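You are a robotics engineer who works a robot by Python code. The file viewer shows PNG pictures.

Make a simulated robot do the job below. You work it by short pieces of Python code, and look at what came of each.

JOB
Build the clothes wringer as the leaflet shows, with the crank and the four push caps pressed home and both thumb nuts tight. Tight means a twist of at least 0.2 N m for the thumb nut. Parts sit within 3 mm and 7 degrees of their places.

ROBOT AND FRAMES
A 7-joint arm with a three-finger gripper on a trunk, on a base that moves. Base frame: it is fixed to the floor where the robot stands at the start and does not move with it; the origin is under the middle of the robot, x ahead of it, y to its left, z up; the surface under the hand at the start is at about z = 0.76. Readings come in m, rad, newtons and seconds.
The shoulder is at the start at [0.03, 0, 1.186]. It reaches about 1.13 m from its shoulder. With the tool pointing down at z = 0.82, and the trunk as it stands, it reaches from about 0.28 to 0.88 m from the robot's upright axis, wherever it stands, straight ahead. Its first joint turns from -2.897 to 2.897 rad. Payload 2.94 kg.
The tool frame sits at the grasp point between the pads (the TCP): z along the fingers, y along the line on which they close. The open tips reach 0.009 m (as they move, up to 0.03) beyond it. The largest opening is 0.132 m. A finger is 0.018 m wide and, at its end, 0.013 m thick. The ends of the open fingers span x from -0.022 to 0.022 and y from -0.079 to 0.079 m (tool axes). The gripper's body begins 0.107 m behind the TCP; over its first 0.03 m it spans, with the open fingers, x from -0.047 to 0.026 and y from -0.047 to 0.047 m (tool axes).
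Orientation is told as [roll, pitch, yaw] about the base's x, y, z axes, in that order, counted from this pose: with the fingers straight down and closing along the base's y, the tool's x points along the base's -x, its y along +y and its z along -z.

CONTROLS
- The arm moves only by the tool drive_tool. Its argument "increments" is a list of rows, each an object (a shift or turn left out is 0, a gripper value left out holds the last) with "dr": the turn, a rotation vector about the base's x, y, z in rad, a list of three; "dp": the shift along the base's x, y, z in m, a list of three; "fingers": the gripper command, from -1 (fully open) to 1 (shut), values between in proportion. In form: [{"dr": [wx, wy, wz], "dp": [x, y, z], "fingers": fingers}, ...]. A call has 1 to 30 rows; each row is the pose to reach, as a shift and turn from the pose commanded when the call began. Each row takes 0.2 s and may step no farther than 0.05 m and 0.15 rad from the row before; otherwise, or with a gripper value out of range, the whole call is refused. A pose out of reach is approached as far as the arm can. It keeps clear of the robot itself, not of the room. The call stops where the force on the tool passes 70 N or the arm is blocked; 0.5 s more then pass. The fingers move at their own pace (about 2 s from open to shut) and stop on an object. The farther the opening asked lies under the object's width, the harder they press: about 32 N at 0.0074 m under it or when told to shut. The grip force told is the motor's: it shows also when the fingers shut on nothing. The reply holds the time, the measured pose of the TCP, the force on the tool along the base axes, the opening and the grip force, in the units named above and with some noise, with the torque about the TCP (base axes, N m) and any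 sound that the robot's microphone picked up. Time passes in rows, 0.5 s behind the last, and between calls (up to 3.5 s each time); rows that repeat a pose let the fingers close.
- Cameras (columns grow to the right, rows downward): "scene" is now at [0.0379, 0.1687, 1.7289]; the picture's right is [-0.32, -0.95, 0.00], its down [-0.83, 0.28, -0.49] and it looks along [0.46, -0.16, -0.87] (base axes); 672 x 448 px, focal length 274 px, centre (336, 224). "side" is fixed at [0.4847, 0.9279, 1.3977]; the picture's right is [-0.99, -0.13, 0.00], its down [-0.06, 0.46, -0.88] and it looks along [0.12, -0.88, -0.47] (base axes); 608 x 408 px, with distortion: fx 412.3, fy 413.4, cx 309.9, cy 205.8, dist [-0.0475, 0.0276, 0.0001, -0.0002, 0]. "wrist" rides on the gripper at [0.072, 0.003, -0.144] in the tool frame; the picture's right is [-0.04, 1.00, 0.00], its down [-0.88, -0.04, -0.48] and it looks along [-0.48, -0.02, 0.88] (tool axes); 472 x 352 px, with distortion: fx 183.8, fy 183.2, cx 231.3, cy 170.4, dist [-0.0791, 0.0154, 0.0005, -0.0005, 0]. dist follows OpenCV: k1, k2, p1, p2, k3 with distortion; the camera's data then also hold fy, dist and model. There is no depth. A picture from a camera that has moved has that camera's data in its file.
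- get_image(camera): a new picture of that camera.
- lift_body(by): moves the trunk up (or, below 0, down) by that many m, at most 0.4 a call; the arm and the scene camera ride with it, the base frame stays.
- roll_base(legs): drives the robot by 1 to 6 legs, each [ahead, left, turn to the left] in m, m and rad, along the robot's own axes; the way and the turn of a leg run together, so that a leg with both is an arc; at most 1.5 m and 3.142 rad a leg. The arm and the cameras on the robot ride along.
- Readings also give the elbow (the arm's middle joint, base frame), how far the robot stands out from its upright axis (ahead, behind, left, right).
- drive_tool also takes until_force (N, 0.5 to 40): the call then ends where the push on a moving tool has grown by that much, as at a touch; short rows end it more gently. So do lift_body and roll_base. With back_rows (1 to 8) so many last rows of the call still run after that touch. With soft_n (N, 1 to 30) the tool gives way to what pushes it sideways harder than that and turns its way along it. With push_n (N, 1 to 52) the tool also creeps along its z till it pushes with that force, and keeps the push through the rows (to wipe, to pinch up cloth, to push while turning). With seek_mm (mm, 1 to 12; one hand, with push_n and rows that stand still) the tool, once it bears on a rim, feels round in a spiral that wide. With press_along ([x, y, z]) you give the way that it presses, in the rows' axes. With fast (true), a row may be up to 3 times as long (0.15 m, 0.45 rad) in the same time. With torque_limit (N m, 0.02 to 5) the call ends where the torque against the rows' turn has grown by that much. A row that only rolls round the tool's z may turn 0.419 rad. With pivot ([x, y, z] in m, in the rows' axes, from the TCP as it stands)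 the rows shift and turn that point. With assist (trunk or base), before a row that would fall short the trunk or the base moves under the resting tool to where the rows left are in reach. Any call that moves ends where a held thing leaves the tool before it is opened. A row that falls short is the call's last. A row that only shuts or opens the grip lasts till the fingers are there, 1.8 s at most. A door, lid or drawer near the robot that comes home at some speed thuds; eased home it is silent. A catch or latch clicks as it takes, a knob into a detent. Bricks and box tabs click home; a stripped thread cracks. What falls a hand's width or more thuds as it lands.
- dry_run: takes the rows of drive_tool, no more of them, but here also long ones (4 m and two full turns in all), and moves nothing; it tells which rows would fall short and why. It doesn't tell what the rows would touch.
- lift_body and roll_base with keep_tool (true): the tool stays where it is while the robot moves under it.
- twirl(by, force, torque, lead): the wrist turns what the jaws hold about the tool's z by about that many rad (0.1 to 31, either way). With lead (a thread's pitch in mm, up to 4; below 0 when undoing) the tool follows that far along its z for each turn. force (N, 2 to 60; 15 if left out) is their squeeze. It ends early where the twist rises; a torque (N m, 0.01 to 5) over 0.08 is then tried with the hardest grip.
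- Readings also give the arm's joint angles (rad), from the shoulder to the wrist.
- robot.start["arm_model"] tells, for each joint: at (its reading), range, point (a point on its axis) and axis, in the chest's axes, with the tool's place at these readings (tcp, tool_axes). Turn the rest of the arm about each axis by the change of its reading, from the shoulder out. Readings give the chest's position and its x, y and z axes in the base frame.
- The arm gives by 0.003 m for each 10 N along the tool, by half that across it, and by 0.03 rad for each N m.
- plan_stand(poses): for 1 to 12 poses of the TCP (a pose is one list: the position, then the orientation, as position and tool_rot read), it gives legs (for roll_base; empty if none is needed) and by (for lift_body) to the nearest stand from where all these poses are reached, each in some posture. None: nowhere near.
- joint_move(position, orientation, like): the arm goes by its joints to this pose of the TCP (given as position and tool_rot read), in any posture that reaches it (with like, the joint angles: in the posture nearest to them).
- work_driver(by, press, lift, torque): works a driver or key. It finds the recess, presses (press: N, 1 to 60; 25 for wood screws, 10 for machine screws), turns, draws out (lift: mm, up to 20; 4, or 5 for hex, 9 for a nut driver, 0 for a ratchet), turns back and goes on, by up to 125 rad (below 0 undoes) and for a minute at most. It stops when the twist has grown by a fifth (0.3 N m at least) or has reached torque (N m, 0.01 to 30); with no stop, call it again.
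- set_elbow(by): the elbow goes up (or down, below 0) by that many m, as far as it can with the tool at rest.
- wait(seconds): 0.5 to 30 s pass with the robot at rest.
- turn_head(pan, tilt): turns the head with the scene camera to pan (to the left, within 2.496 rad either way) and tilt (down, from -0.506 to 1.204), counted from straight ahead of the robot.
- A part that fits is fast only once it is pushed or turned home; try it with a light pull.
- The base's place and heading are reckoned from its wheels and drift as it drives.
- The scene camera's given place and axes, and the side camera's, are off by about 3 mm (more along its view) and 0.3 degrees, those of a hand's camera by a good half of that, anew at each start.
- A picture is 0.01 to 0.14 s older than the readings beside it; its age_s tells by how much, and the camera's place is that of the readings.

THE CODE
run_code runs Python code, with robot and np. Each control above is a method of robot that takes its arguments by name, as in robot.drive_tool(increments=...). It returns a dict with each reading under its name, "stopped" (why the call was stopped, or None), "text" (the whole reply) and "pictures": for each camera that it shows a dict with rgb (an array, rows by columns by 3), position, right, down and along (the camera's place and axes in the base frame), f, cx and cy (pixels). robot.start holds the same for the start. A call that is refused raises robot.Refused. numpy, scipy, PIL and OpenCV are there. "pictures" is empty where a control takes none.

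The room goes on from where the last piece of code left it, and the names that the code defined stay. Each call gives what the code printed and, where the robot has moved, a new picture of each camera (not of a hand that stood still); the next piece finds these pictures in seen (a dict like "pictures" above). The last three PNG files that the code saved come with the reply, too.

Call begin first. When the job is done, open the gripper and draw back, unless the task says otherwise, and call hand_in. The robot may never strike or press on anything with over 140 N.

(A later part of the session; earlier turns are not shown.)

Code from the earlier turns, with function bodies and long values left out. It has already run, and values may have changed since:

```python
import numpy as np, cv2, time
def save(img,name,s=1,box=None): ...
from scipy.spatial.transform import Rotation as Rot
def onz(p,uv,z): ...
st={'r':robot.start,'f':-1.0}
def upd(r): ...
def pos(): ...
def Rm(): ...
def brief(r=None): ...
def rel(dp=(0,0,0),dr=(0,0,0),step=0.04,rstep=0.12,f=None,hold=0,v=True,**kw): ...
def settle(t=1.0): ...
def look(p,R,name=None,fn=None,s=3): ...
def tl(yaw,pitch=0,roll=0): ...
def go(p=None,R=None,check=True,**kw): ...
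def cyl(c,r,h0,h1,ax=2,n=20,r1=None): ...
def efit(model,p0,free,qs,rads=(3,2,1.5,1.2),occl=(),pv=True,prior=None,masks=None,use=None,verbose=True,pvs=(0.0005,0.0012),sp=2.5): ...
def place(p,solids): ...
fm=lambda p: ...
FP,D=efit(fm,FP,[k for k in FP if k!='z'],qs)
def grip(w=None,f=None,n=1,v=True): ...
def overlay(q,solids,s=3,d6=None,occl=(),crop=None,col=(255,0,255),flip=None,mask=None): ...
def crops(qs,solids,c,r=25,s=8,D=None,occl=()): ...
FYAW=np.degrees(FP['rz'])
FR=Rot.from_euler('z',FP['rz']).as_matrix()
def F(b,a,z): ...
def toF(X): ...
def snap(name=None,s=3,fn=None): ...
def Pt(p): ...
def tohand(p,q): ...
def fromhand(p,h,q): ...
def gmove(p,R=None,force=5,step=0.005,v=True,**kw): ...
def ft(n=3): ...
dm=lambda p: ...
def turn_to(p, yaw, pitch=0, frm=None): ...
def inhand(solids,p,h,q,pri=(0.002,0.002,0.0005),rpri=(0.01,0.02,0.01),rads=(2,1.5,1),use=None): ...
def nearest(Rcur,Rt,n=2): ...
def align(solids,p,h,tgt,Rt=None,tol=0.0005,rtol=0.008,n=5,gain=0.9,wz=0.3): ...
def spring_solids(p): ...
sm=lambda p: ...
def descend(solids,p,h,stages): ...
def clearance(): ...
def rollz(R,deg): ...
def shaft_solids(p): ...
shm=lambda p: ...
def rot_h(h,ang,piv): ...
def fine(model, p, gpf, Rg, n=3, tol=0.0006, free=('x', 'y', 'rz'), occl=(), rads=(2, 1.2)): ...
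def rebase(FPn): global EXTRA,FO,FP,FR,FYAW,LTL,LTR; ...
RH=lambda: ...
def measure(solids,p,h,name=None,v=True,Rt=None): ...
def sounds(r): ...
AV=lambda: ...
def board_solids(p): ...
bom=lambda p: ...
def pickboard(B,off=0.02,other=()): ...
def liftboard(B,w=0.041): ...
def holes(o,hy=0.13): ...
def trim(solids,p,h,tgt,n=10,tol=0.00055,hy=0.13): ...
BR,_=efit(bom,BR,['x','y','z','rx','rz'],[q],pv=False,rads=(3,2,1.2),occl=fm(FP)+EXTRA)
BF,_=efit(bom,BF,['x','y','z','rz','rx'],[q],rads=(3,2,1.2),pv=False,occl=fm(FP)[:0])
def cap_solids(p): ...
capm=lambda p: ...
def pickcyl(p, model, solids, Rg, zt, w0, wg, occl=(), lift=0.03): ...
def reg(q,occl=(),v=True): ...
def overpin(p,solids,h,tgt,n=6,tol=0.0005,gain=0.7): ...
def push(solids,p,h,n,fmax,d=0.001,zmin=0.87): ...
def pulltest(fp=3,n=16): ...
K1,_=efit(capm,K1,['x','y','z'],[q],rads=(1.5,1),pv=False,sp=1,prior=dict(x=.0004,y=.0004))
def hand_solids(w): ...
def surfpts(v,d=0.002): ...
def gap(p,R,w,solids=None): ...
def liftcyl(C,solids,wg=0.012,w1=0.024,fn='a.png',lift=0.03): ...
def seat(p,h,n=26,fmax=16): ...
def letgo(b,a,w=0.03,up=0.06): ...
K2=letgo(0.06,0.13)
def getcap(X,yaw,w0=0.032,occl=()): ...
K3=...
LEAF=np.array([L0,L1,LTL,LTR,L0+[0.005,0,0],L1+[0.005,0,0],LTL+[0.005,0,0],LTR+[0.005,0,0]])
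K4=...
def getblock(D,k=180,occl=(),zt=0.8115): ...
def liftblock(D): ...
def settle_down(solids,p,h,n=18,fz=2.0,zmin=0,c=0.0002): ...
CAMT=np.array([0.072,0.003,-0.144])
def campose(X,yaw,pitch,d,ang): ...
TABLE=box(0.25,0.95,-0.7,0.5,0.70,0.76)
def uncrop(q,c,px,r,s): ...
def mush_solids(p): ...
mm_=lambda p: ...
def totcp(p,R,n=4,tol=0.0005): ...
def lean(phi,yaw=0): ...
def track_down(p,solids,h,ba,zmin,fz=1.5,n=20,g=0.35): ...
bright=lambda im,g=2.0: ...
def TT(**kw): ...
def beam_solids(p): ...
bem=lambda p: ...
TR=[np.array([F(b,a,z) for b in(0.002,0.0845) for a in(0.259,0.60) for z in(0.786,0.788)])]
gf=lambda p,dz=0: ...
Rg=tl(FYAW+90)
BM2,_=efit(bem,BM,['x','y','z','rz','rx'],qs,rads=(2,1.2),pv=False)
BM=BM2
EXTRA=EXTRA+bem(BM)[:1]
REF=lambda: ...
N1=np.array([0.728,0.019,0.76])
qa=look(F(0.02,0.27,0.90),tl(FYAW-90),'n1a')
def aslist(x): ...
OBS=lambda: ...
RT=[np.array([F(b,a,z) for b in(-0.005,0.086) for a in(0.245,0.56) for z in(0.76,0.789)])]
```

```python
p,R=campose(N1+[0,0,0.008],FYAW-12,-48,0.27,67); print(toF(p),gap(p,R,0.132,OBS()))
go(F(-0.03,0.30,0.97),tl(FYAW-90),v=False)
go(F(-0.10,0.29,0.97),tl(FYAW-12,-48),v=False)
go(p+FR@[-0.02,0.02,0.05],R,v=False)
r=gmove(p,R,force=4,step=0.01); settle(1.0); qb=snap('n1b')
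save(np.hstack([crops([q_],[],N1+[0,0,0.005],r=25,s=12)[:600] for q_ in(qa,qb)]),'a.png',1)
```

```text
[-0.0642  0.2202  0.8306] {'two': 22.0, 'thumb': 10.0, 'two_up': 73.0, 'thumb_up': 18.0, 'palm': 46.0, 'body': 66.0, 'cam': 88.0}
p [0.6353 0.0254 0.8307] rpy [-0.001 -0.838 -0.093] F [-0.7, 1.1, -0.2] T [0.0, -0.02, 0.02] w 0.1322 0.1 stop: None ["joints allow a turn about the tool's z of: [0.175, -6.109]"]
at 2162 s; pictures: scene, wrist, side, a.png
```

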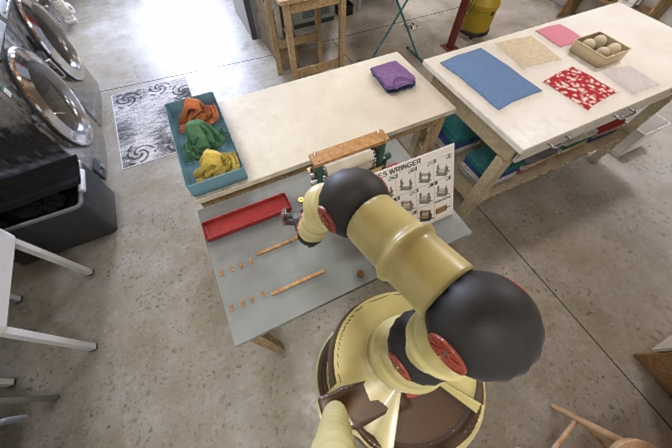

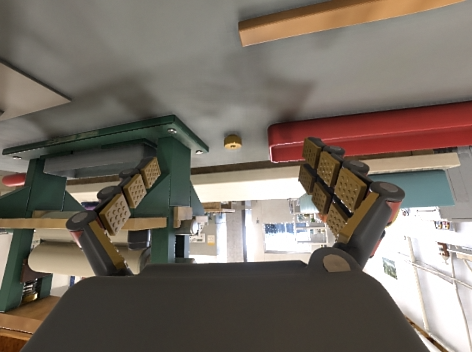

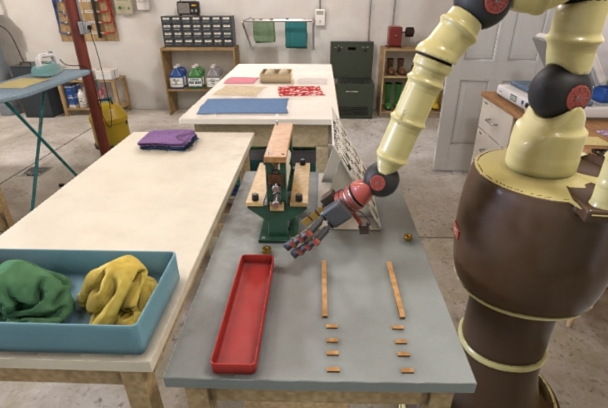

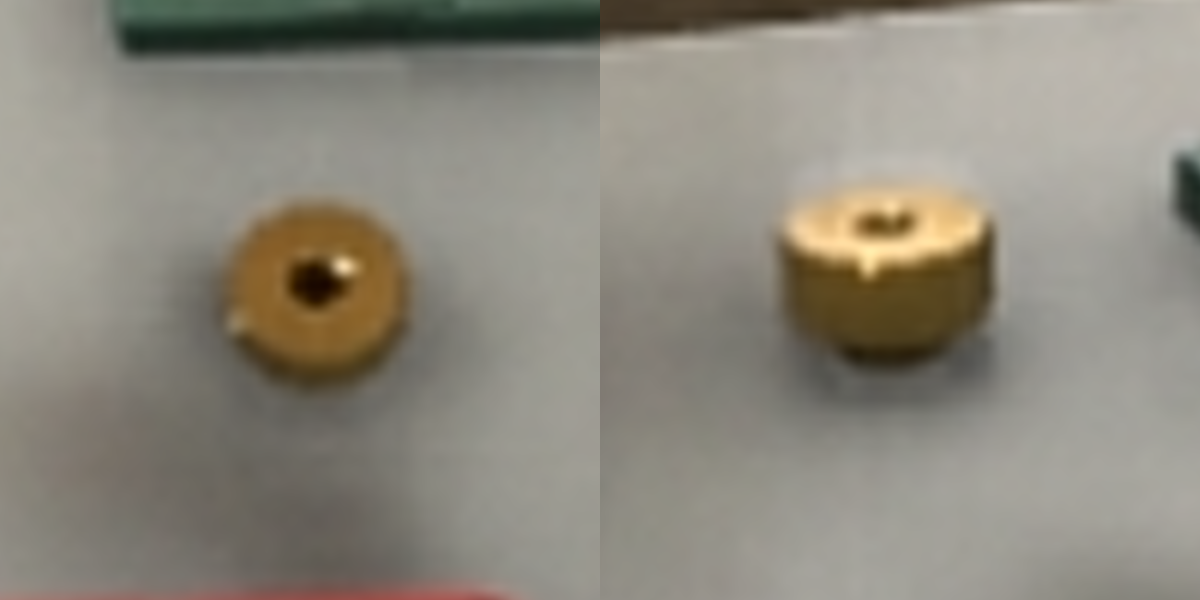

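```python
go(p+FR@[-0.02,0.02,0.05],R,v=False)
go(F(-0.10,0.29,0.97),tl(FYAW-12,-48),v=False)
def nut_solids(p): return [cyl((0,0),p['rs'],0,p['hs'],n=16),cyl((0,0),p['r'],p['hs'],p['h'],n=28),cyl((0,0),p['rh'],p['h']-0.0001,p['h']+0.0001,n=16)]
nm_=lambda p:place(p,nut_solids(p))
qa_=reg(qa,occl=EXTRA); qb_=reg(qb,occl=EXTRA)
NA=dict(x=0.728,y=0.019,z=0.76,rs=0.0075,hs=0.004,r=0.0125,h=0.015,rh=0.0032,rx=0,ry=0,rz=0)
NA,D=efit(nm_,NA,['x','y','rs','hs','r','h','rh'],[qa_,qb_],rads=(3,2,1.2,1),sp=1.2,pvs=(0.0003,0.0008))
print(toF(Pt(NA)))
save(crops([qa_,qb_],nm_(NA),Pt(NA)+[0,0,0.006],r=20,s=14,D=D),'a.png',1)
```

```text
reg dTCP mm [ 0.5  0.9 -0.4] mrad [ 2.2 -1.4 -0.7]
reg dTCP mm [-2.7  1.8 -1.3] mrad [ 0.2 -0.8 -1. ]
x=0.7261(0.5) y=0.0217(0.4) rs=0.0110(0.6) hs=0.0030(0.7) r=0.0124(0.2) h=0.0133(0.4) rh=0.0036(0.3) n [77, 89]
[0.0262 0.2066 0.76  ]
at 2166 s; pictures: scene, wrist, side, a.png
```

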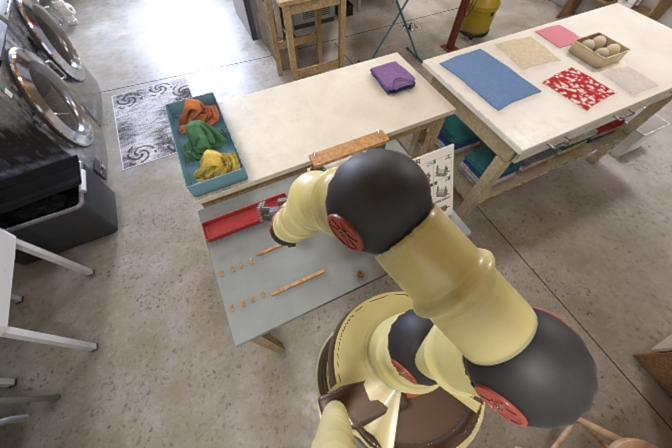

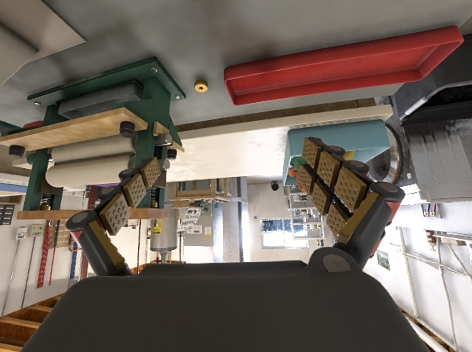

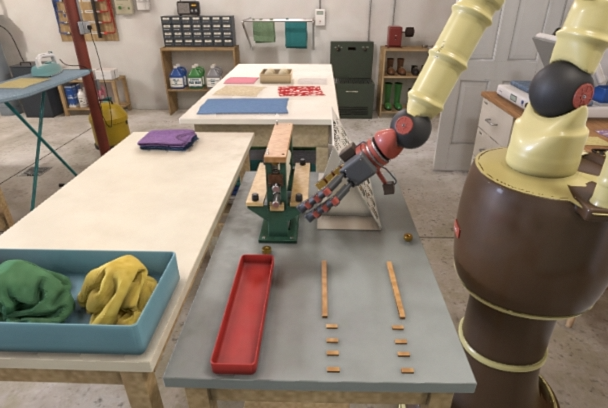

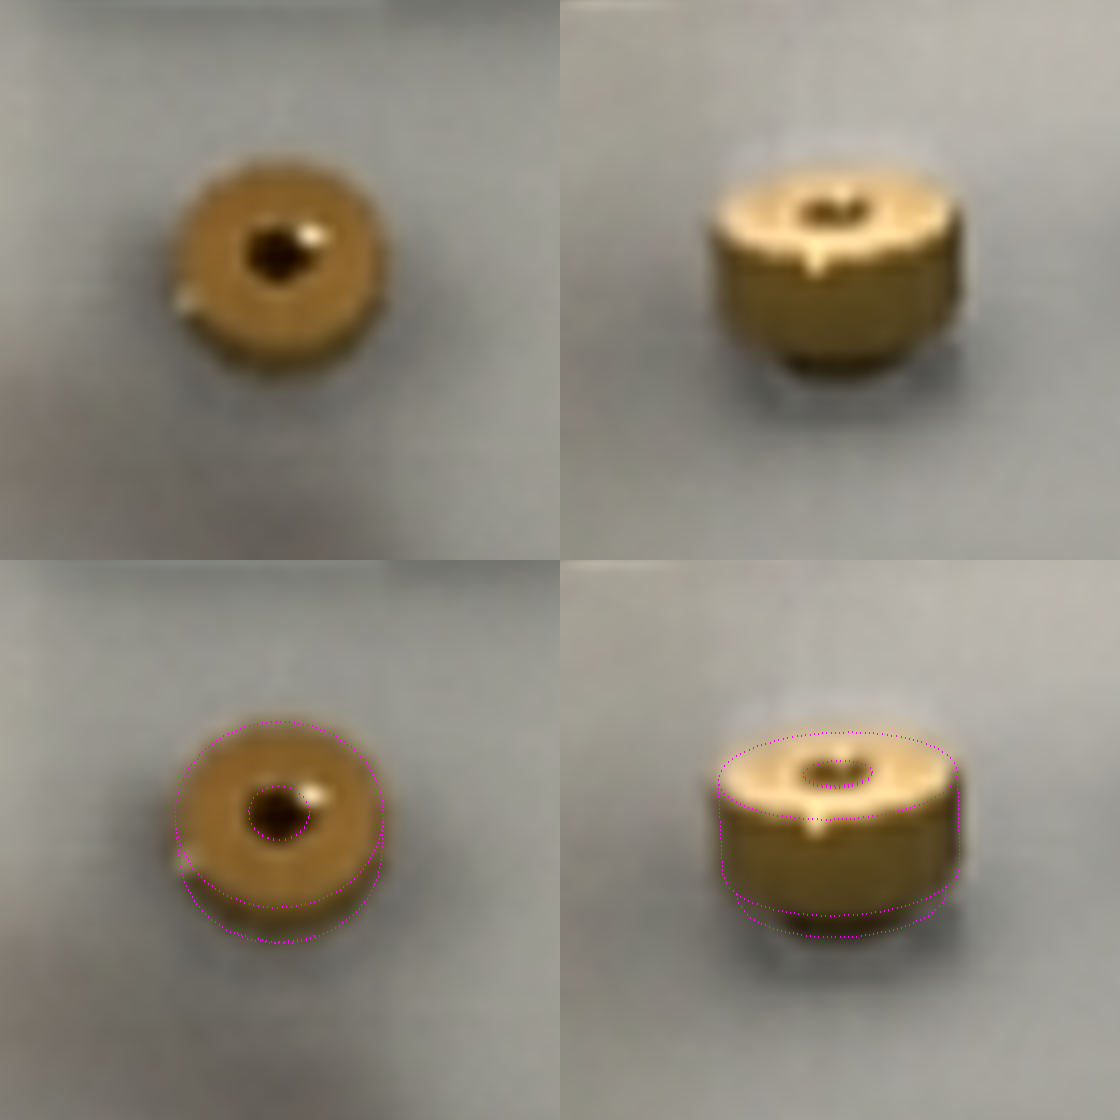

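```python
NA.update(rs=0.0075,hs=0.004,h=0.015,rh=0.0035)
NA,D=efit(nm_,NA,['x','y','z','hs','r','h'],[qa_,qb_],rads=(2,1.2,1),sp=1.2,pvs=(0.0003,0.0008),prior=dict(z=0.001))
for px,z in(((216,138),0.788),((271,137),0.788),((137,143),0.765),((104,0),0.765),((46,148),0.765)):
    print(px,toF(onz(qa_,px,z)))
def tcp_for(tip,R,reach=0.030): return np.array(tip)-R[:,2]*reach
for pitch in(-6,-8,-10,-12):
    R=tl(FYAW-90,pitch); p=tcp_for(np.r_[Pt(NA)[:2],0.766]+FR@[0,-0.004*np.tan(np.radians(-pitch)),0],R); print(pitch,toF(p),gap(p,R,0.036,fm(FP)+EXTRA+RT))
```

```text
x=0.7260(0.5) y=0.0218(0.4) z=0.7589(0.7) hs=0.0042(0.9) r=0.0124(0.2) h=0.0146(0.7) n [71, 85]
(216, 138) [0.0027 0.2586 0.788 ]
(271, 137) [0.0831 0.2571 0.788 ]
(137, 143) [-0.1294  0.2488  0.765 ]
(104, 0) [-0.1238  0.4355  0.765 ]
(46, 148) [-0.2965  0.249   0.765 ]
-6 [0.0261 0.2094 0.7958] {'two': 12.0, 'thumb': 23.0, 'two_up': 32.0, 'thumb_up': 42.0, 'palm': 14.0, 'body': 14.0, 'cam': 89.0}
-8 [0.0261 0.2103 0.7957] {'two': 11.0, 'thumb': 22.0, 'two_up': 34.0, 'thumb_up': 45.0, 'palm': 19.0, 'body': 20.0, 'cam': 94.0}
-10 [0.0261 0.2112 0.7955] {'two': 10.0, 'thumb': 20.0, 'two_up': 35.0, 'thumb_up': 47.0, 'palm': 23.0, 'body': 26.0, 'cam': 99.0}
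-12 [0.0261 0.2121 0.7953] {'two': 9.0, 'thumb': 19.0, 'two_up': 38.0, 'thumb_up': 48.0, 'palm': 28.0, 'body': 31.0, 'cam': 104.0}
at 2166 s; pictures: none, as the robot has not moved
```

```python
NA.update(z=0.7595,hs=0.004,h=0.0148,r=0.0124)
Rn=tl(FYAW-90,-8)
gpf=lambda p,up=0.0:tcp_for(np.r_[Pt(p)[:2],0.7655]+FR@[0,-0.0006,0],Rn)-Rn[:,2]*up
go(F(-0.02,0.30,0.97),Rn,v=False); grip(0.040,v=False)
go(gpf(NA,0.10),Rn,v=False)
for up in(0.08,0.06,0.04,0.02,0): print(up,gap(gpf(NA,up),Rn,0.04,fm(FP)+EXTRA+RT))
gmove(gpf(NA,0.03),Rn,force=3,step=0.01)
NA,q=fine(nm_,NA,lambda p:gpf(p,0.025),Rn,n=2,tol=0.0012,free=('x','y'),rads=(3,2,1.2))
save(crops([q],nm_(NA),Pt(NA)+[0,0,0.006],r=40,s=7),'a.png',1)
```

```text
0.08 {'two': 35.0, 'thumb': 47.0, 'two_up': 43.0, 'thumb_up': 55.0, 'palm': 39.0, 'body': 41.0, 'cam': 105.0}
0.06 {'two': 32.0, 'thumb': 33.0, 'two_up': 41.0, 'thumb_up': 52.0, 'palm': 28.0, 'body': 38.0, 'cam': 102.0}
0.04 {'two': 12.0, 'thumb': 22.0, 'two_up': 38.0, 'thumb_up': 49.0, 'palm': 24.0, 'body': 35.0, 'cam': 99.0}
0.02 {'two': 10.0, 'thumb': 22.0, 'two_up': 34.0, 'thumb_up': 47.0, 'palm': 21.0, 'body': 22.0, 'cam': 96.0}
0 {'two': 11.0, 'thumb': 22.0, 'two_up': 34.0, 'thumb_up': 44.0, 'palm': 18.0, 'body': 20.0, 'cam': 94.0}
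p [0.7274 0.0295 0.8255] rpy [-0.001 -0.139 -1.454] F [-0.5, 0.8, 0.7] T [-0.03, 0.01, -0.01] w 0.0396 0.0 stop: None ["joints allow a turn about the tool's z of: [1.047, -4.712]"]
err mm [-2.4 -1.6 -5.5] mrad [-0. -1. -0.]
err mm [-0.1  0.2 -0.2] mrad [-1. -1.  0.]
at 2179 s; pictures: scene, wrist, side, a.png
```

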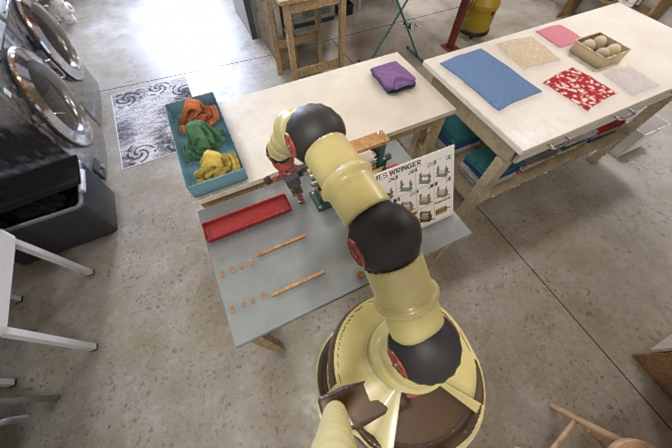

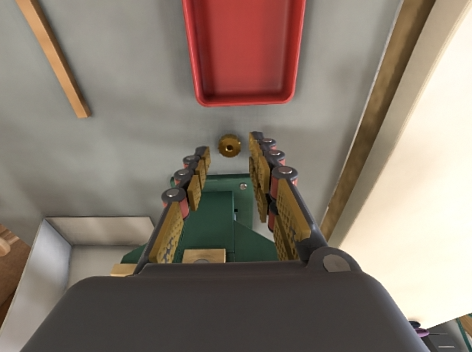

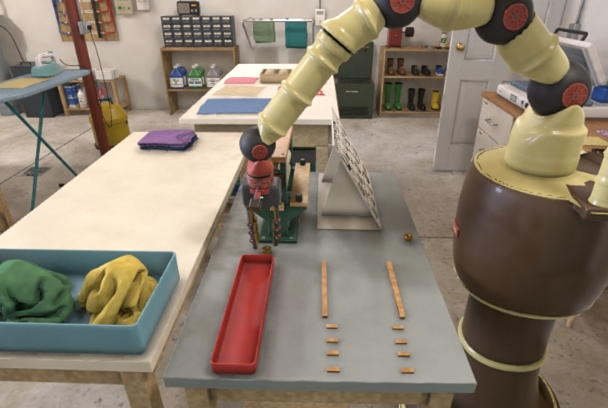

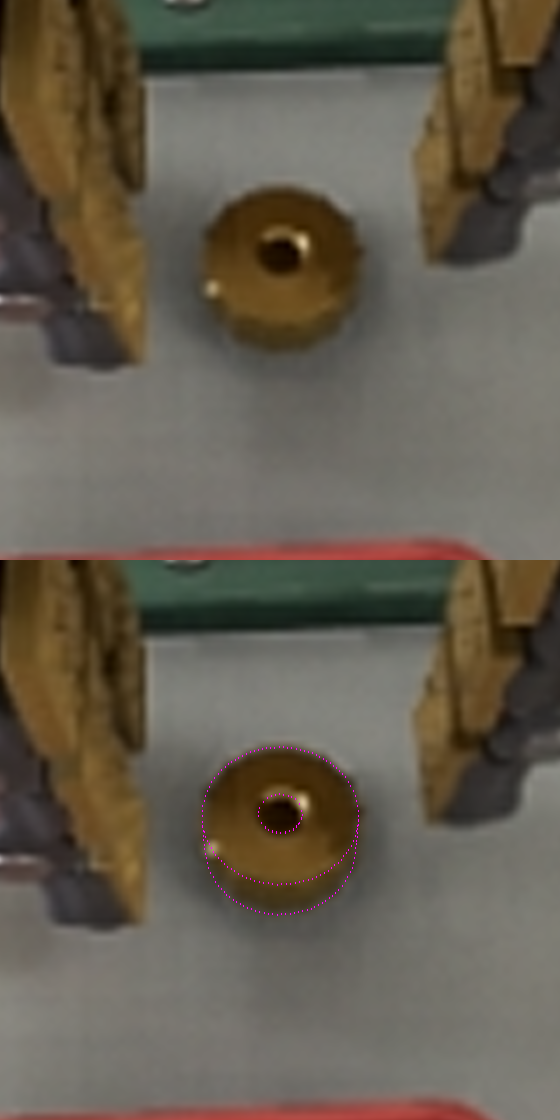

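```python
NA,q=fine(nm_,NA,gpf,Rn,n=3,tol=0.0008,free=('x','y'),rads=(1.5,1))
print(ft(1))
grip(0.029,v=False); grip(0.019,n=2); settle(); q=snap(); h0=tohand(NA,q); print(h0[0])
r=rel(-Rn[:,2]*0.012,step=0.004,until_force=4,v=False); settle(); q=snap(); print(st['r']['mean force'],q['raw']['w'])
h=inhand(nut_solids,NA,h0,q,pri=(0.001,0.001,0.0005),rpri=(0.03,0.05,0.001),rads=(1.5,1))
o=fromhand(NA,h,q); print(o)
save(crops([q],nm_(o),Pt(o)+[0,0,0.006],r=30,s=9),'a.png',1)
```

```text
err mm [  0.3  -3.4 -25. ] mrad [-1. -1.  0.]
err mm [ 0.3 -0.2  0.1] mrad [-1. -1. -0.]
(array([-0.1749,  0.1412,  0.45  ]), array([-0.0023, -0.0199,  0.01  ]))
p [0.7245 0.0248 0.7924] rpy [-0.003 -0.141 -1.455] F [1.3, -0.3, -0.3] T [-0.01, 0.02, -0.01] w 0.0241 18.1 stop: None ['mean force: [0.02, -0.07, 0.12]', "joints allow a turn about the tool's z of: [1.047, -4.712]"]
[-0.0003  0.0007  0.0343]
[-0.18, 0.15, -0.49] 0.0241
x=0.0010(0.5) y=0.0002(0.5) z=0.0345(0.5) rx=-0.0090(27.0) ry=-0.0254(35.0) rz=0.0000(1.0) n [51]
{'x': np.float64(0.7254425406337894), 'y': np.float64(0.022348830800439735), 'z': np.float64(0.7721338908161702), 'rs': 0.0075, 'hs': 0.004, 'r': 0.0124, 'h': 0.0148, 'rh': 0.0035, 'rx': np.float64(-0.02464702017783443), 'ry': np.float64(-0.011531782696530879), 'rz': np.float64(0.0009801430738603928)}
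at 2189 s; pictures: scene, wrist, side, a.png
```

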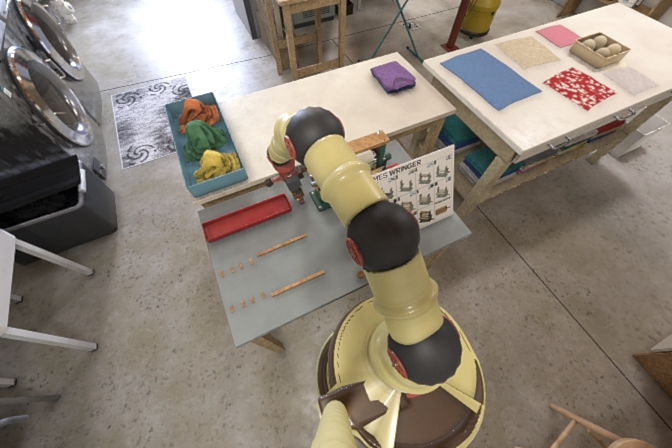

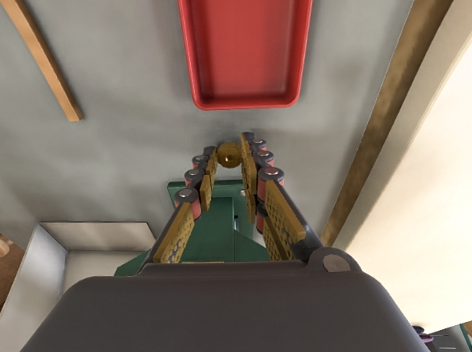

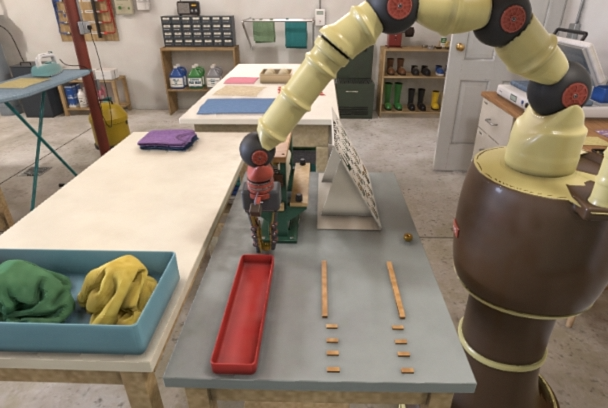

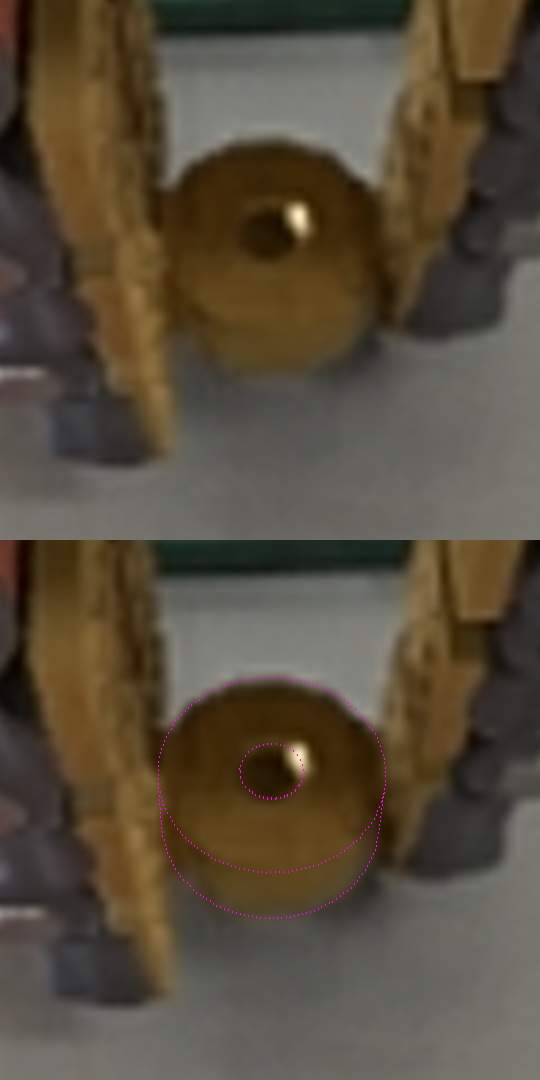

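```python
rel(-Rn[:,2]*0.035,step=0.01,until_force=4,v=False)
d=F(-0.062,0.29,0.775)-Pt(fromhand(NA,h,snap()))
gmove(pos()+d*[1,1,0],Rn,force=4,step=0.015)
rel([0,0,d[2]],step=0.01,until_force=3,v=False); settle(0.8)
o=fromhand(NA,h,snap()); print(o['z'])
rel([0,0,0.762-o['z']],step=0.002,until_force=2,v=False)
for i in range(8):
    settle(0.6); o=fromhand(NA,h,snap()); f=st['r']['mean force']; print(round(o['z'],4),f)
    if f[2]>0.6: break
    rel([0,0,-0.001],v=False)
grip(0.028,v=False); grip(0.040,v=False); settle(0.5)
rel(-Rn[:,2]*0.03,step=0.005,until_force=3,v=False)
NA.update(x=o['x'],y=o['y'],z=0.7595)
Rv=tl(FYAW-90)
go(Pt(NA)+[0,0,0.065],Rv,v=False); settle(0.8); q=snap()
NA,_=efit(nm_,NA,['x','y'],[q],rads=(3,2,1.2),pv=False,sp=1.2)
save(crops([q],nm_(NA),Pt(NA)+[0,0,0.006],r=30,s=9),'a.png',1)
```

```text
p [0.6294 0.0972 0.8422] rpy [-0.003 -0.141 -1.455] F [0.4, -0.6, -0.1] T [-0.02, 0.03, -0.02] w 0.0241 18.4 stop: None ["joints allow a turn about the tool's z of: [0.873, -4.887]"]
0.7762936736894319
0.7622 [-0.01, -0.41, -0.48]
0.762 [-0.24, -0.62, -0.31]
0.7614 [0.02, -0.02, -0.28]
0.7607 [-0.17, -0.09, 1.0]
x=0.6301(0.2) y=0.0950(0.2) n [85]
at 2210 s; pictures: scene, wrist, side, a.png
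```

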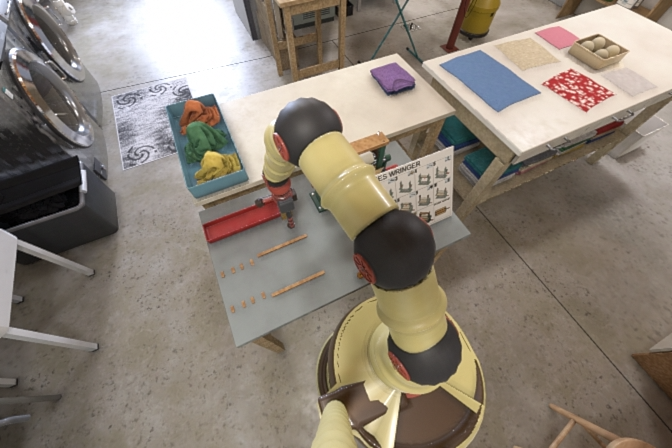

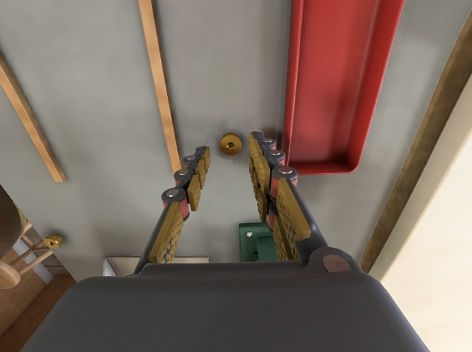

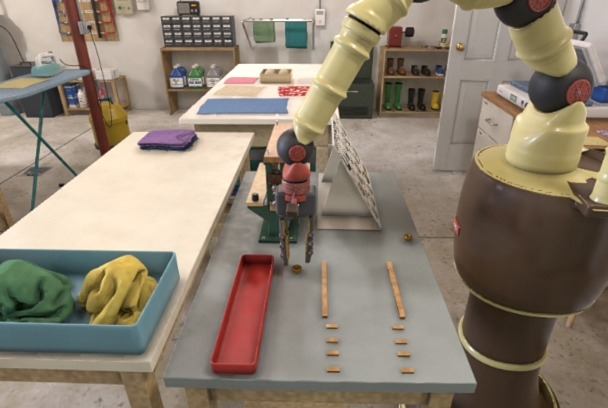

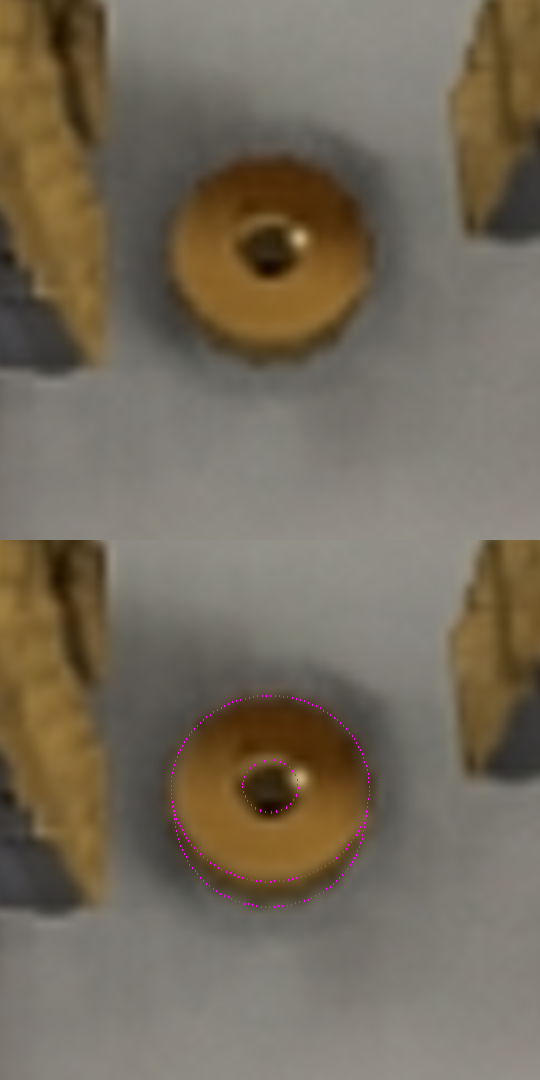

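```python
NA['z']=0.760
NA,q=pickcyl(NA,nm_,nut_solids,Rv,0.0335,0.036,0.018)
print(ft(1))
grip(0.028,v=False); grip(0.017,n=2); settle(); q=snap(); h0=tohand(NA,q); print(h0[0], Rot.from_matrix(h0[1]@np.diag([-1.,1,-1])).as_rotvec(), st['r']['mean force'])
r=rel([0,0,0.03],step=0.005,until_force=4,v=False); settle(); q=snap(); print(st['r']['mean force'],q['raw']['w'])
h0=(np.array([0.0003,-0.0002,h0[0][2]]),np.diag([-1.,1,-1]))
hN=inhand(nut_solids,NA,h0,q,pri=(0.0007,0.0007,0.0005),rpri=(0.01,0.02,0.001),rads=(1.5,1))
o=fromhand(NA,hN,q)
save(crops([q],nm_(o),Pt(o)+[0,0,0.006],r=30,s=9),'a.png',1)
```

```text
err mm [ 0.6  0.8 -9.4] mrad [ 0. -2.  0.]
err mm [ 0.9  0.4 -0.1] mrad [ 1. -1. -1.]
err mm [  0.9   0.4 -22.2] mrad [ 1. -1. -1.]
err mm [ 0.5 -0.5  0.1] mrad [ 0. -2.  1.]
(array([-0.2031, -0.1878, -0.31  ]), array([-0.0065,  0.031 ,  0.01  ]))
p [0.6288 0.0955 0.793 ] rpy [ 0.     0.007 -1.456] F [0.2, -0.1, -0.5] T [0.01, -0.01, 0.0] w 0.0238 21.4 stop: None ['mean force: [-0.15, -0.26, -0.18]', "joints allow a turn about the tool's z of: [1.222, -4.712]"]
[-0.0007  0.0009  0.0331] [ 0.0046 -0.0059 -1.4553] [-0.17, -0.17, 0.21]
[-0.07, 0.03, -0.33] 0.0238
x=-0.0004(0.3) y=-0.0001(0.3) z=0.0330(0.5) rx=-0.0005(9.8) ry=0.0088(17.8) rz=-0.0000(1.0) n [51]
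at 2225 s; pictures: scene, wrist, side, a.png
```

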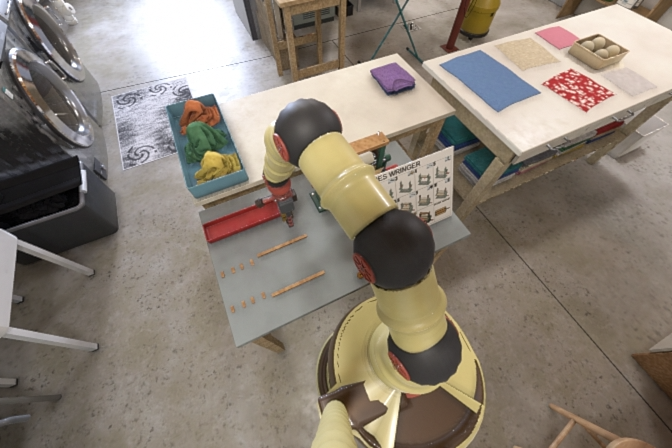

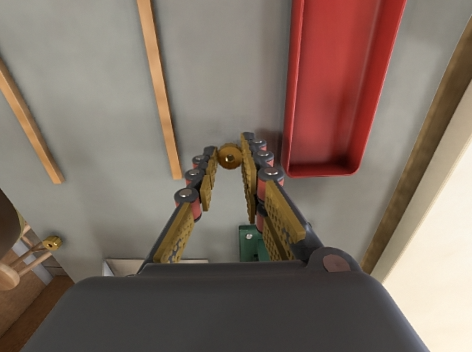

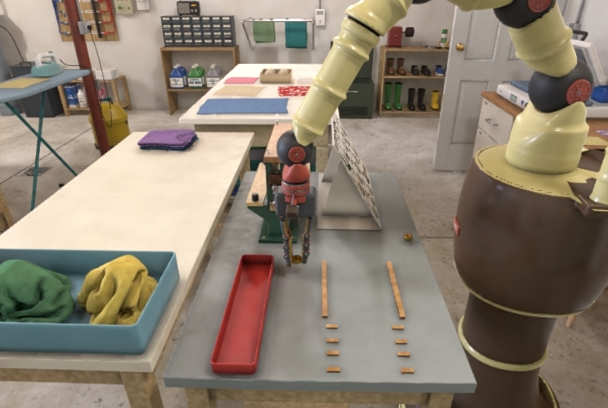

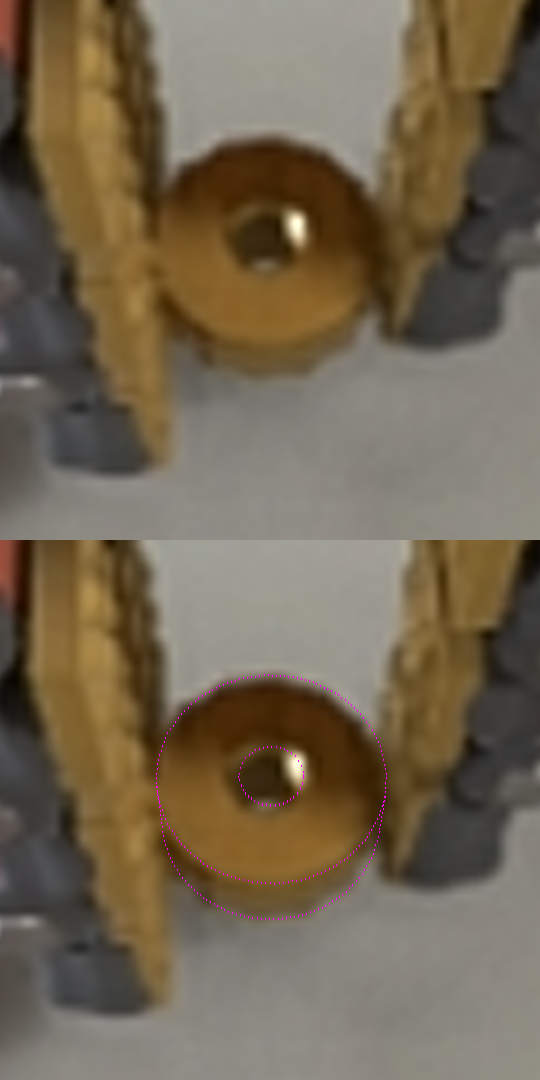

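```python
go(F(-0.05,0.29,1.12),Rv,step=0.03,v=False)
turn_to(F(0.0,0.22,1.12),FYAW+90,frm=FYAW-90)
Rs=tl(FYAW+90)
go(F(0.0201,0.1301,1.11),Rs,step=0.02)
q,o=measure(nut_solids,NA,hN)
def stud_solids(p): return [cyl((0,0),p['r'],0,p['h']-0.0007),cyl((0,0),p['r'],p['h']-0.0007,p['h'],r1=p['r']-0.0007)]
stm=lambda p:place(p,stud_solids(p))
X=F(0.0201,0.1301,1.0157); SA=dict(x=X[0],y=X[1],z=X[2],r=0.003,h=0.015)
save(crops([q],nm_(o)+stm(SA)+bem(BM),X+[0,0,0.015],r=40,s=8),'a.png',1)
```

```text
p [ 0.7273 -0.0554  1.1086] rpy [-0.003  0.009  1.695] F [0.2, 0.2, -0.8] T [0.0, -0.04, 0.0] w 0.0238 21.4 stop: None ["joints allow a turn about the tool's z of: [4.538, -1.222]"]
obj in frame [0.0188 0.1305 1.0762] rot mrad [  -12.   -14. -1563.] F [-0.3 -0.2 -0.6] T [ 0.02 -0.01  0.01]
at 2237 s; pictures: scene, wrist, side, a.png
```

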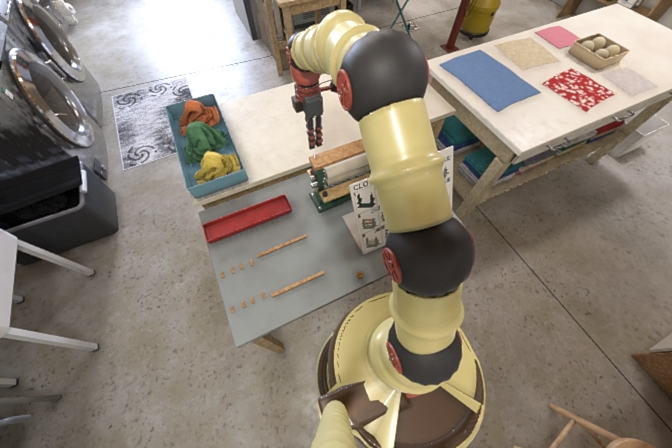

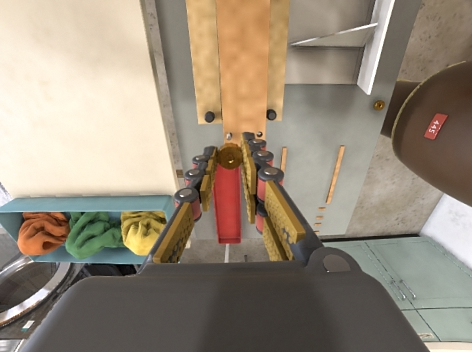

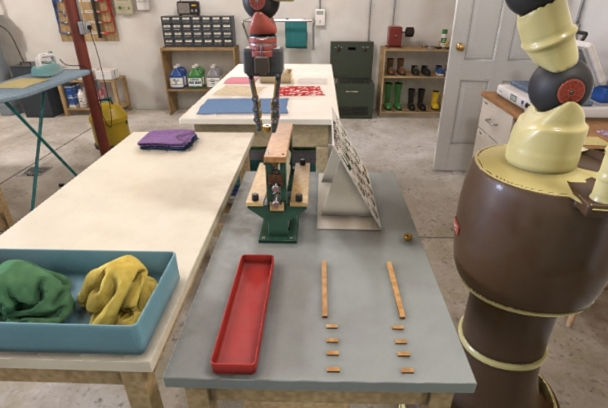

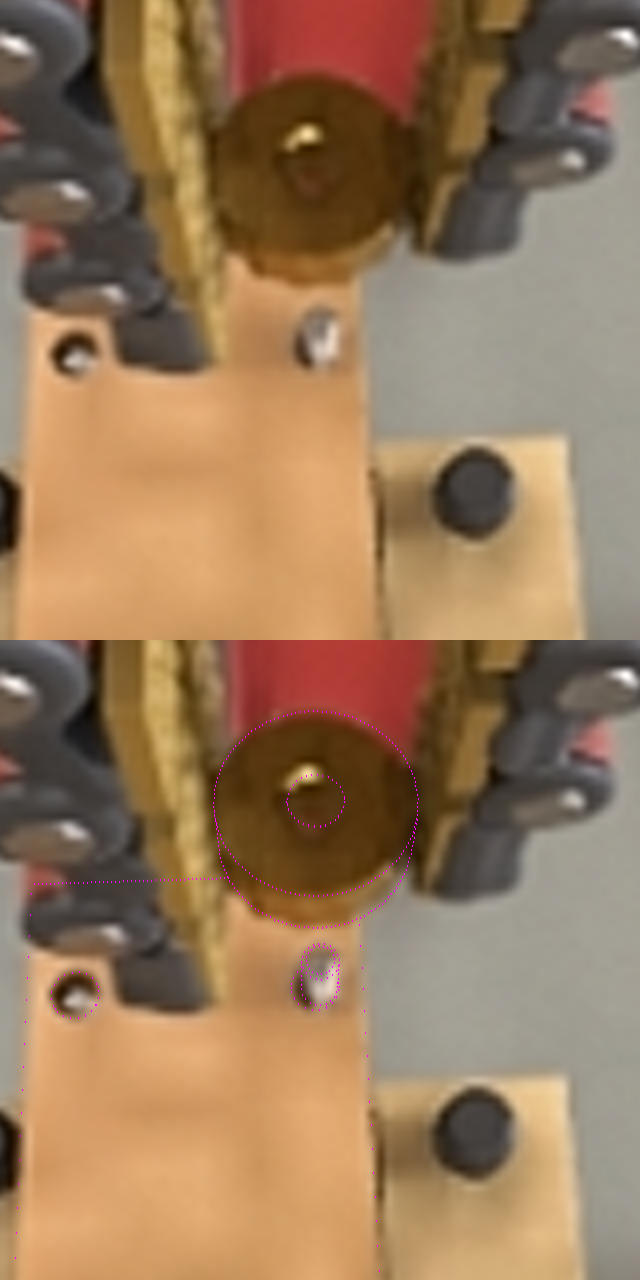

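```python
REF=lambda:bom(BF)[:1]+bom(BR)[:1]+bem(BM)+capm(K1)+capm(K2)+capm(K3)+capm(K4)
print([any(x.shape==y.shape and np.abs(x-y).max()<1e-6 for x in EXTRA) for y in REF()])
hN=(np.array([-0.0003,-0.0002,0.033]),np.diag([-1.,1,-1]))
def tilt(q=None):
    R=Rm() if q is None else q['R']; return (FR.T@R[:,2])[:2]
st['Rt']=Rs@hN[1]
r=gmove(F(0.0205,0.1301,1.072),Rs,force=3,step=0.006,v=False)
q,o=overpin(NA,nut_solids,hN,[0.0201,0.1301,1.0355],n=8,tol=0.0004)
print(tilt(),tilt(q))
save(overlay(q,REF()+nm_(o),5,crop=(F(0.02,0.11,1.0),90)),'a.png',1)
```

```text
[True, True, True, False, False, False, False, True, True, True, True, True, True, True, True]
obj in frame [0.0209 0.1306 1.0398] rot mrad [ 1.  5. -2.] F [-0.1 -0.  -0.4] T [ 0.02 -0.    0.  ]
obj in frame [0.02   0.1293 1.0355] rot mrad [ 3.  3. -2.] F [-0.5 -0.3 -0.5] T [0.   0.01 0.  ]
obj in frame [0.02   0.1298 1.0356] rot mrad [ 3.  3. -2.] F [-0.1  0.1 -0.6] T [-0.05  0.01  0.02]
[-0.005  0.001] [-0.0031  0.0029]
at 2243 s; pictures: scene, wrist, side, a.png
```

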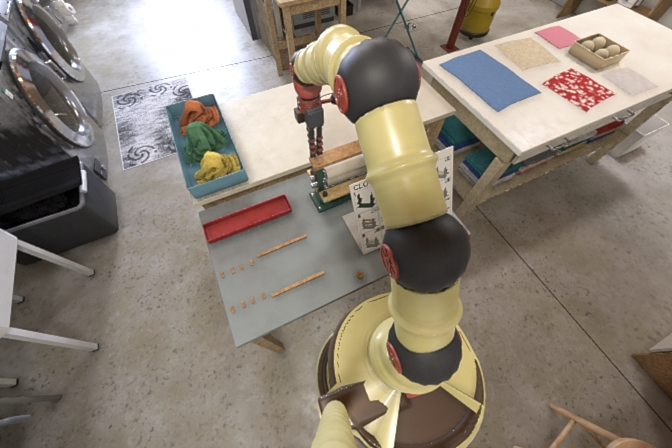

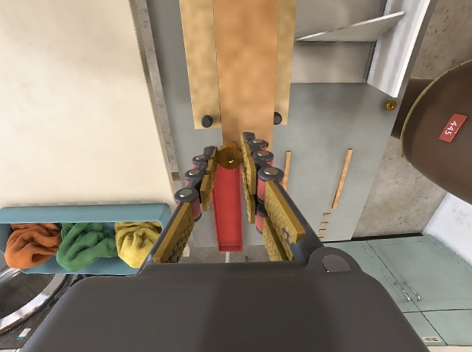

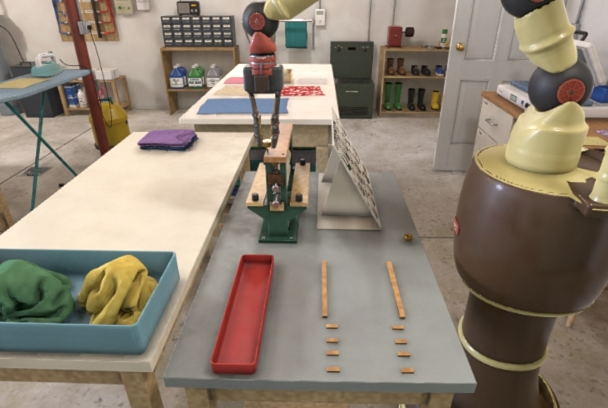

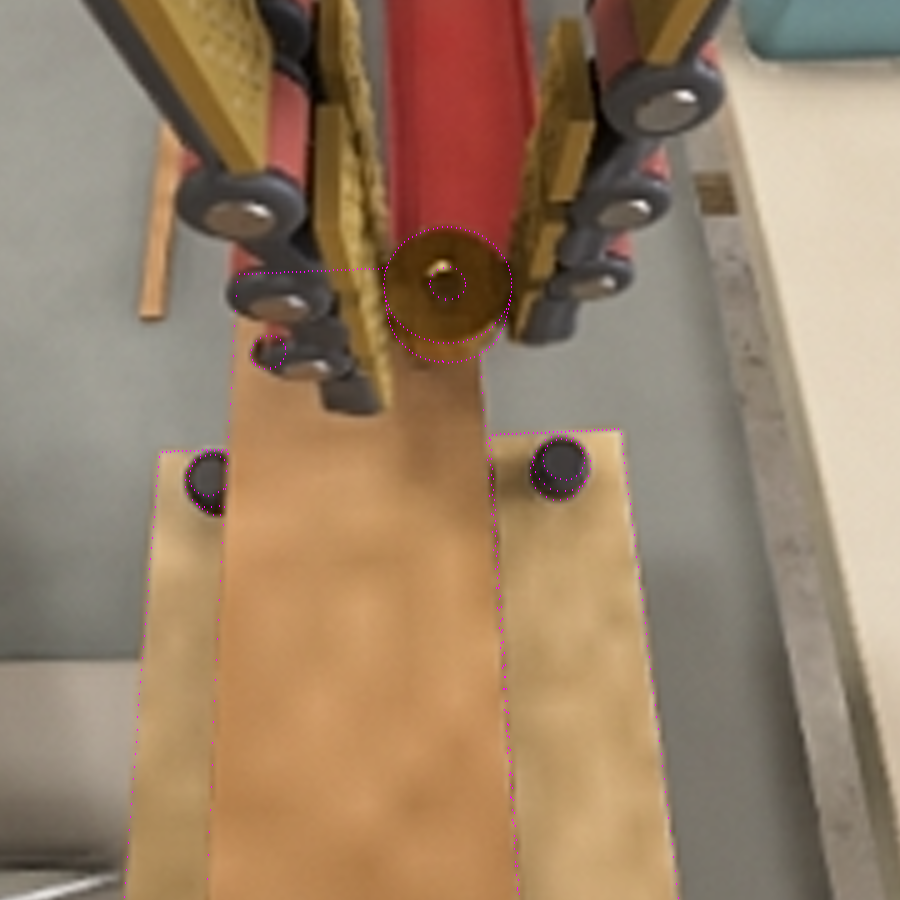

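```python
st['q']=q
q,o=track_down(NA,nut_solids,hN,[0.0201,0.1301],1.020,fz=1.0,n=16)
print(tilt(q),sounds(st['r']))
```

```text
obj in frame [0.0211 0.1299 1.0346] rot mrad [ 2.  5. -2.] F [ 0.   0.2 -0.5] T [ 0.01 -0.01 -0.02]
obj in frame [0.0203 0.1303 1.0332] rot mrad [ 2.  4. -2.] F [-0.3 -0.1 -0. ] T [ 0.01  0.02 -0.02]
obj in frame [0.0199 0.1298 1.0324] rot mrad [ 2.  4. -2.] F [-0.1  0.3 -0.6] T [ 0.03  0.01 -0.02]
obj in frame [0.02   0.1306 1.031 ] rot mrad [ 2.  3. -1.] F [ 0.3  0.1 -0.4] T [0.01 0.02 0.01]
obj in frame [0.0198 0.1297 1.0308] rot mrad [ 3.  4. -1.] F [ 0.  -0.1 -0.6] T [-0.01 -0.01  0.  ]
obj in frame [0.0199 0.1302 1.031 ] rot mrad [ 3.  4. -1.] F [-0.2 -0.1 -0.5] T [ 0.01  0.04 -0.03]
obj in frame [0.0198 0.1312 1.0293] rot mrad [ 2.  3. -2.] F [-0.1  0.1 -0.5] T [-0.03 -0.01  0.01]
obj in frame [0.0206 0.1302 1.0286] rot mrad [ 1.  5. -2.] F [ 0.  -0.  -0.1] T [ 0.02 -0.02 -0.04]
obj in frame [0.0206 0.1302 1.0282] rot mrad [ 3.  3. -2.] F [0.8 1.3 1.5] T [ 0.09 -0.    0.  ]
[-0.0026  0.003 ] []
at 2255 s; pictures: scene, wrist, side
```

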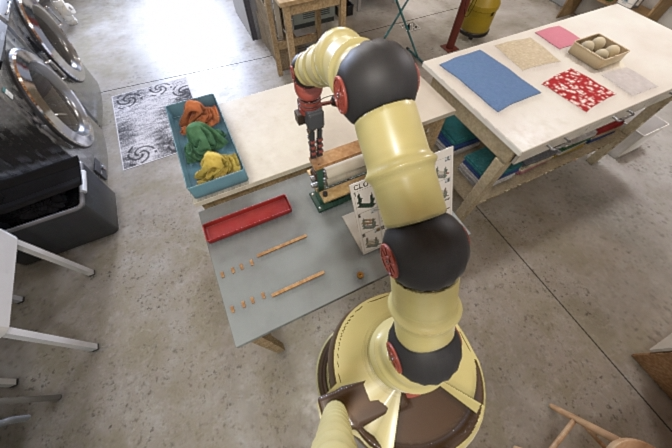

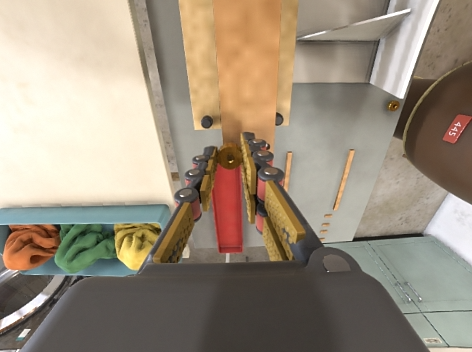

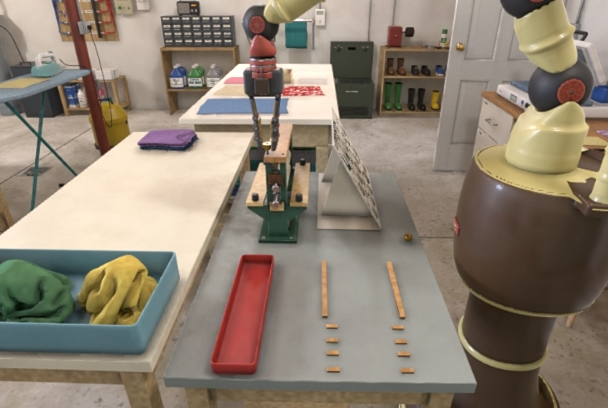

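```python
for i in range(4):
    f=np.array(st['r']['mean force'])@FR
    d=np.r_[np.clip(f[:2]*0.0003,-0.0005,0.0005)*(np.abs(f[:2])>0.5),-0.0005*(f[2]<2.0)]
    if not d.any(): break
    rel(FR@d,v=False); q,o=measure(nut_solids,NA,hN)
def roll(ang,step=0.14,lead=0.0,**kw):
    z=Rm()[:,2]; n=int(np.ceil(abs(ang)/step))
    rows=[{'dr':(z*ang*(i+1)/n).tolist(),'dp':(z*lead*ang*(i+1)/n/(2*np.pi)).tolist()} for i in range(n)]
    r=upd(robot.drive_tool(increments=rows,**kw)); brief(); return r
for k in range(3):
    r=roll(1.3,push_n=3,torque_limit=0.12); q,o=measure(nut_solids,NA,hN)
    if r['stopped']: break
```

```text
obj in frame [0.0205 0.13   1.0263] rot mrad [ 4.  3. -1.] F [1.4 2.3 1.4] T [ 0.06 -0.05  0.  ]
obj in frame [0.0209 0.1313 1.0261] rot mrad [ 8.  2. -2.] F [-0.4 -1.3 -0.7] T [-0.09 -0.03 -0.01]
obj in frame [0.0209 0.1314 1.0261] rot mrad [ 8.  2. -2.] F [ 0.3 -1.7 -0.7] T [-0.05  0.01 -0.03]
obj in frame [0.0213 0.1304 1.0254] rot mrad [ 9.  2. -2.] F [ 0.1 -0.  -0.4] T [-0.03  0.   -0.02]
p [ 0.7288 -0.0554  1.0532] rpy [0.005 0.004 0.386] F [-0.9, -1.7, 1.8] T [0.0, -0.01, 0.06] w 0.0243 21.8 stop: None ["joints allow a turn about the tool's z of: [3.316, -2.618]"]
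obj in frame [0.0205 0.1294 1.0204] rot mrad [   -1.     4. -1302.] F [-0.7 -1.5  1.9] T [0.03 0.01 0.  ]
p [ 0.73   -0.0562  1.0526] rpy [-0.009  0.004 -0.916] F [-4.0, -2.1, 2.3] T [-0.03, 0.11, 0.04] w 0.0243 21.5 stop: None ["joints allow a turn about the tool's z of: [1.92, -3.84]"]
obj in frame [0.0195 0.1292 1.0201] rot mrad [  -14.    -1. -2604.] F [-4.8 -1.4  3.4] T [-0.01  0.12  0.01]
p [ 0.7285 -0.0546  1.053 ] rpy [-0.004 -0.012 -2.21 ] F [-5.6, 0.4, 2.1] T [0.08, 0.12, 0.03] w 0.0243 21.5 stop: None ["joints allow a turn about the tool's z of: [0.698, -5.236]"]
obj in frame [0.0186 0.13   1.0189] rot mrad [   9.   14. 2382.] F [-5.2  1.2  2.2] T [0.05 0.11 0.05]
at 2270 s; pictures: scene, wrist, side
```

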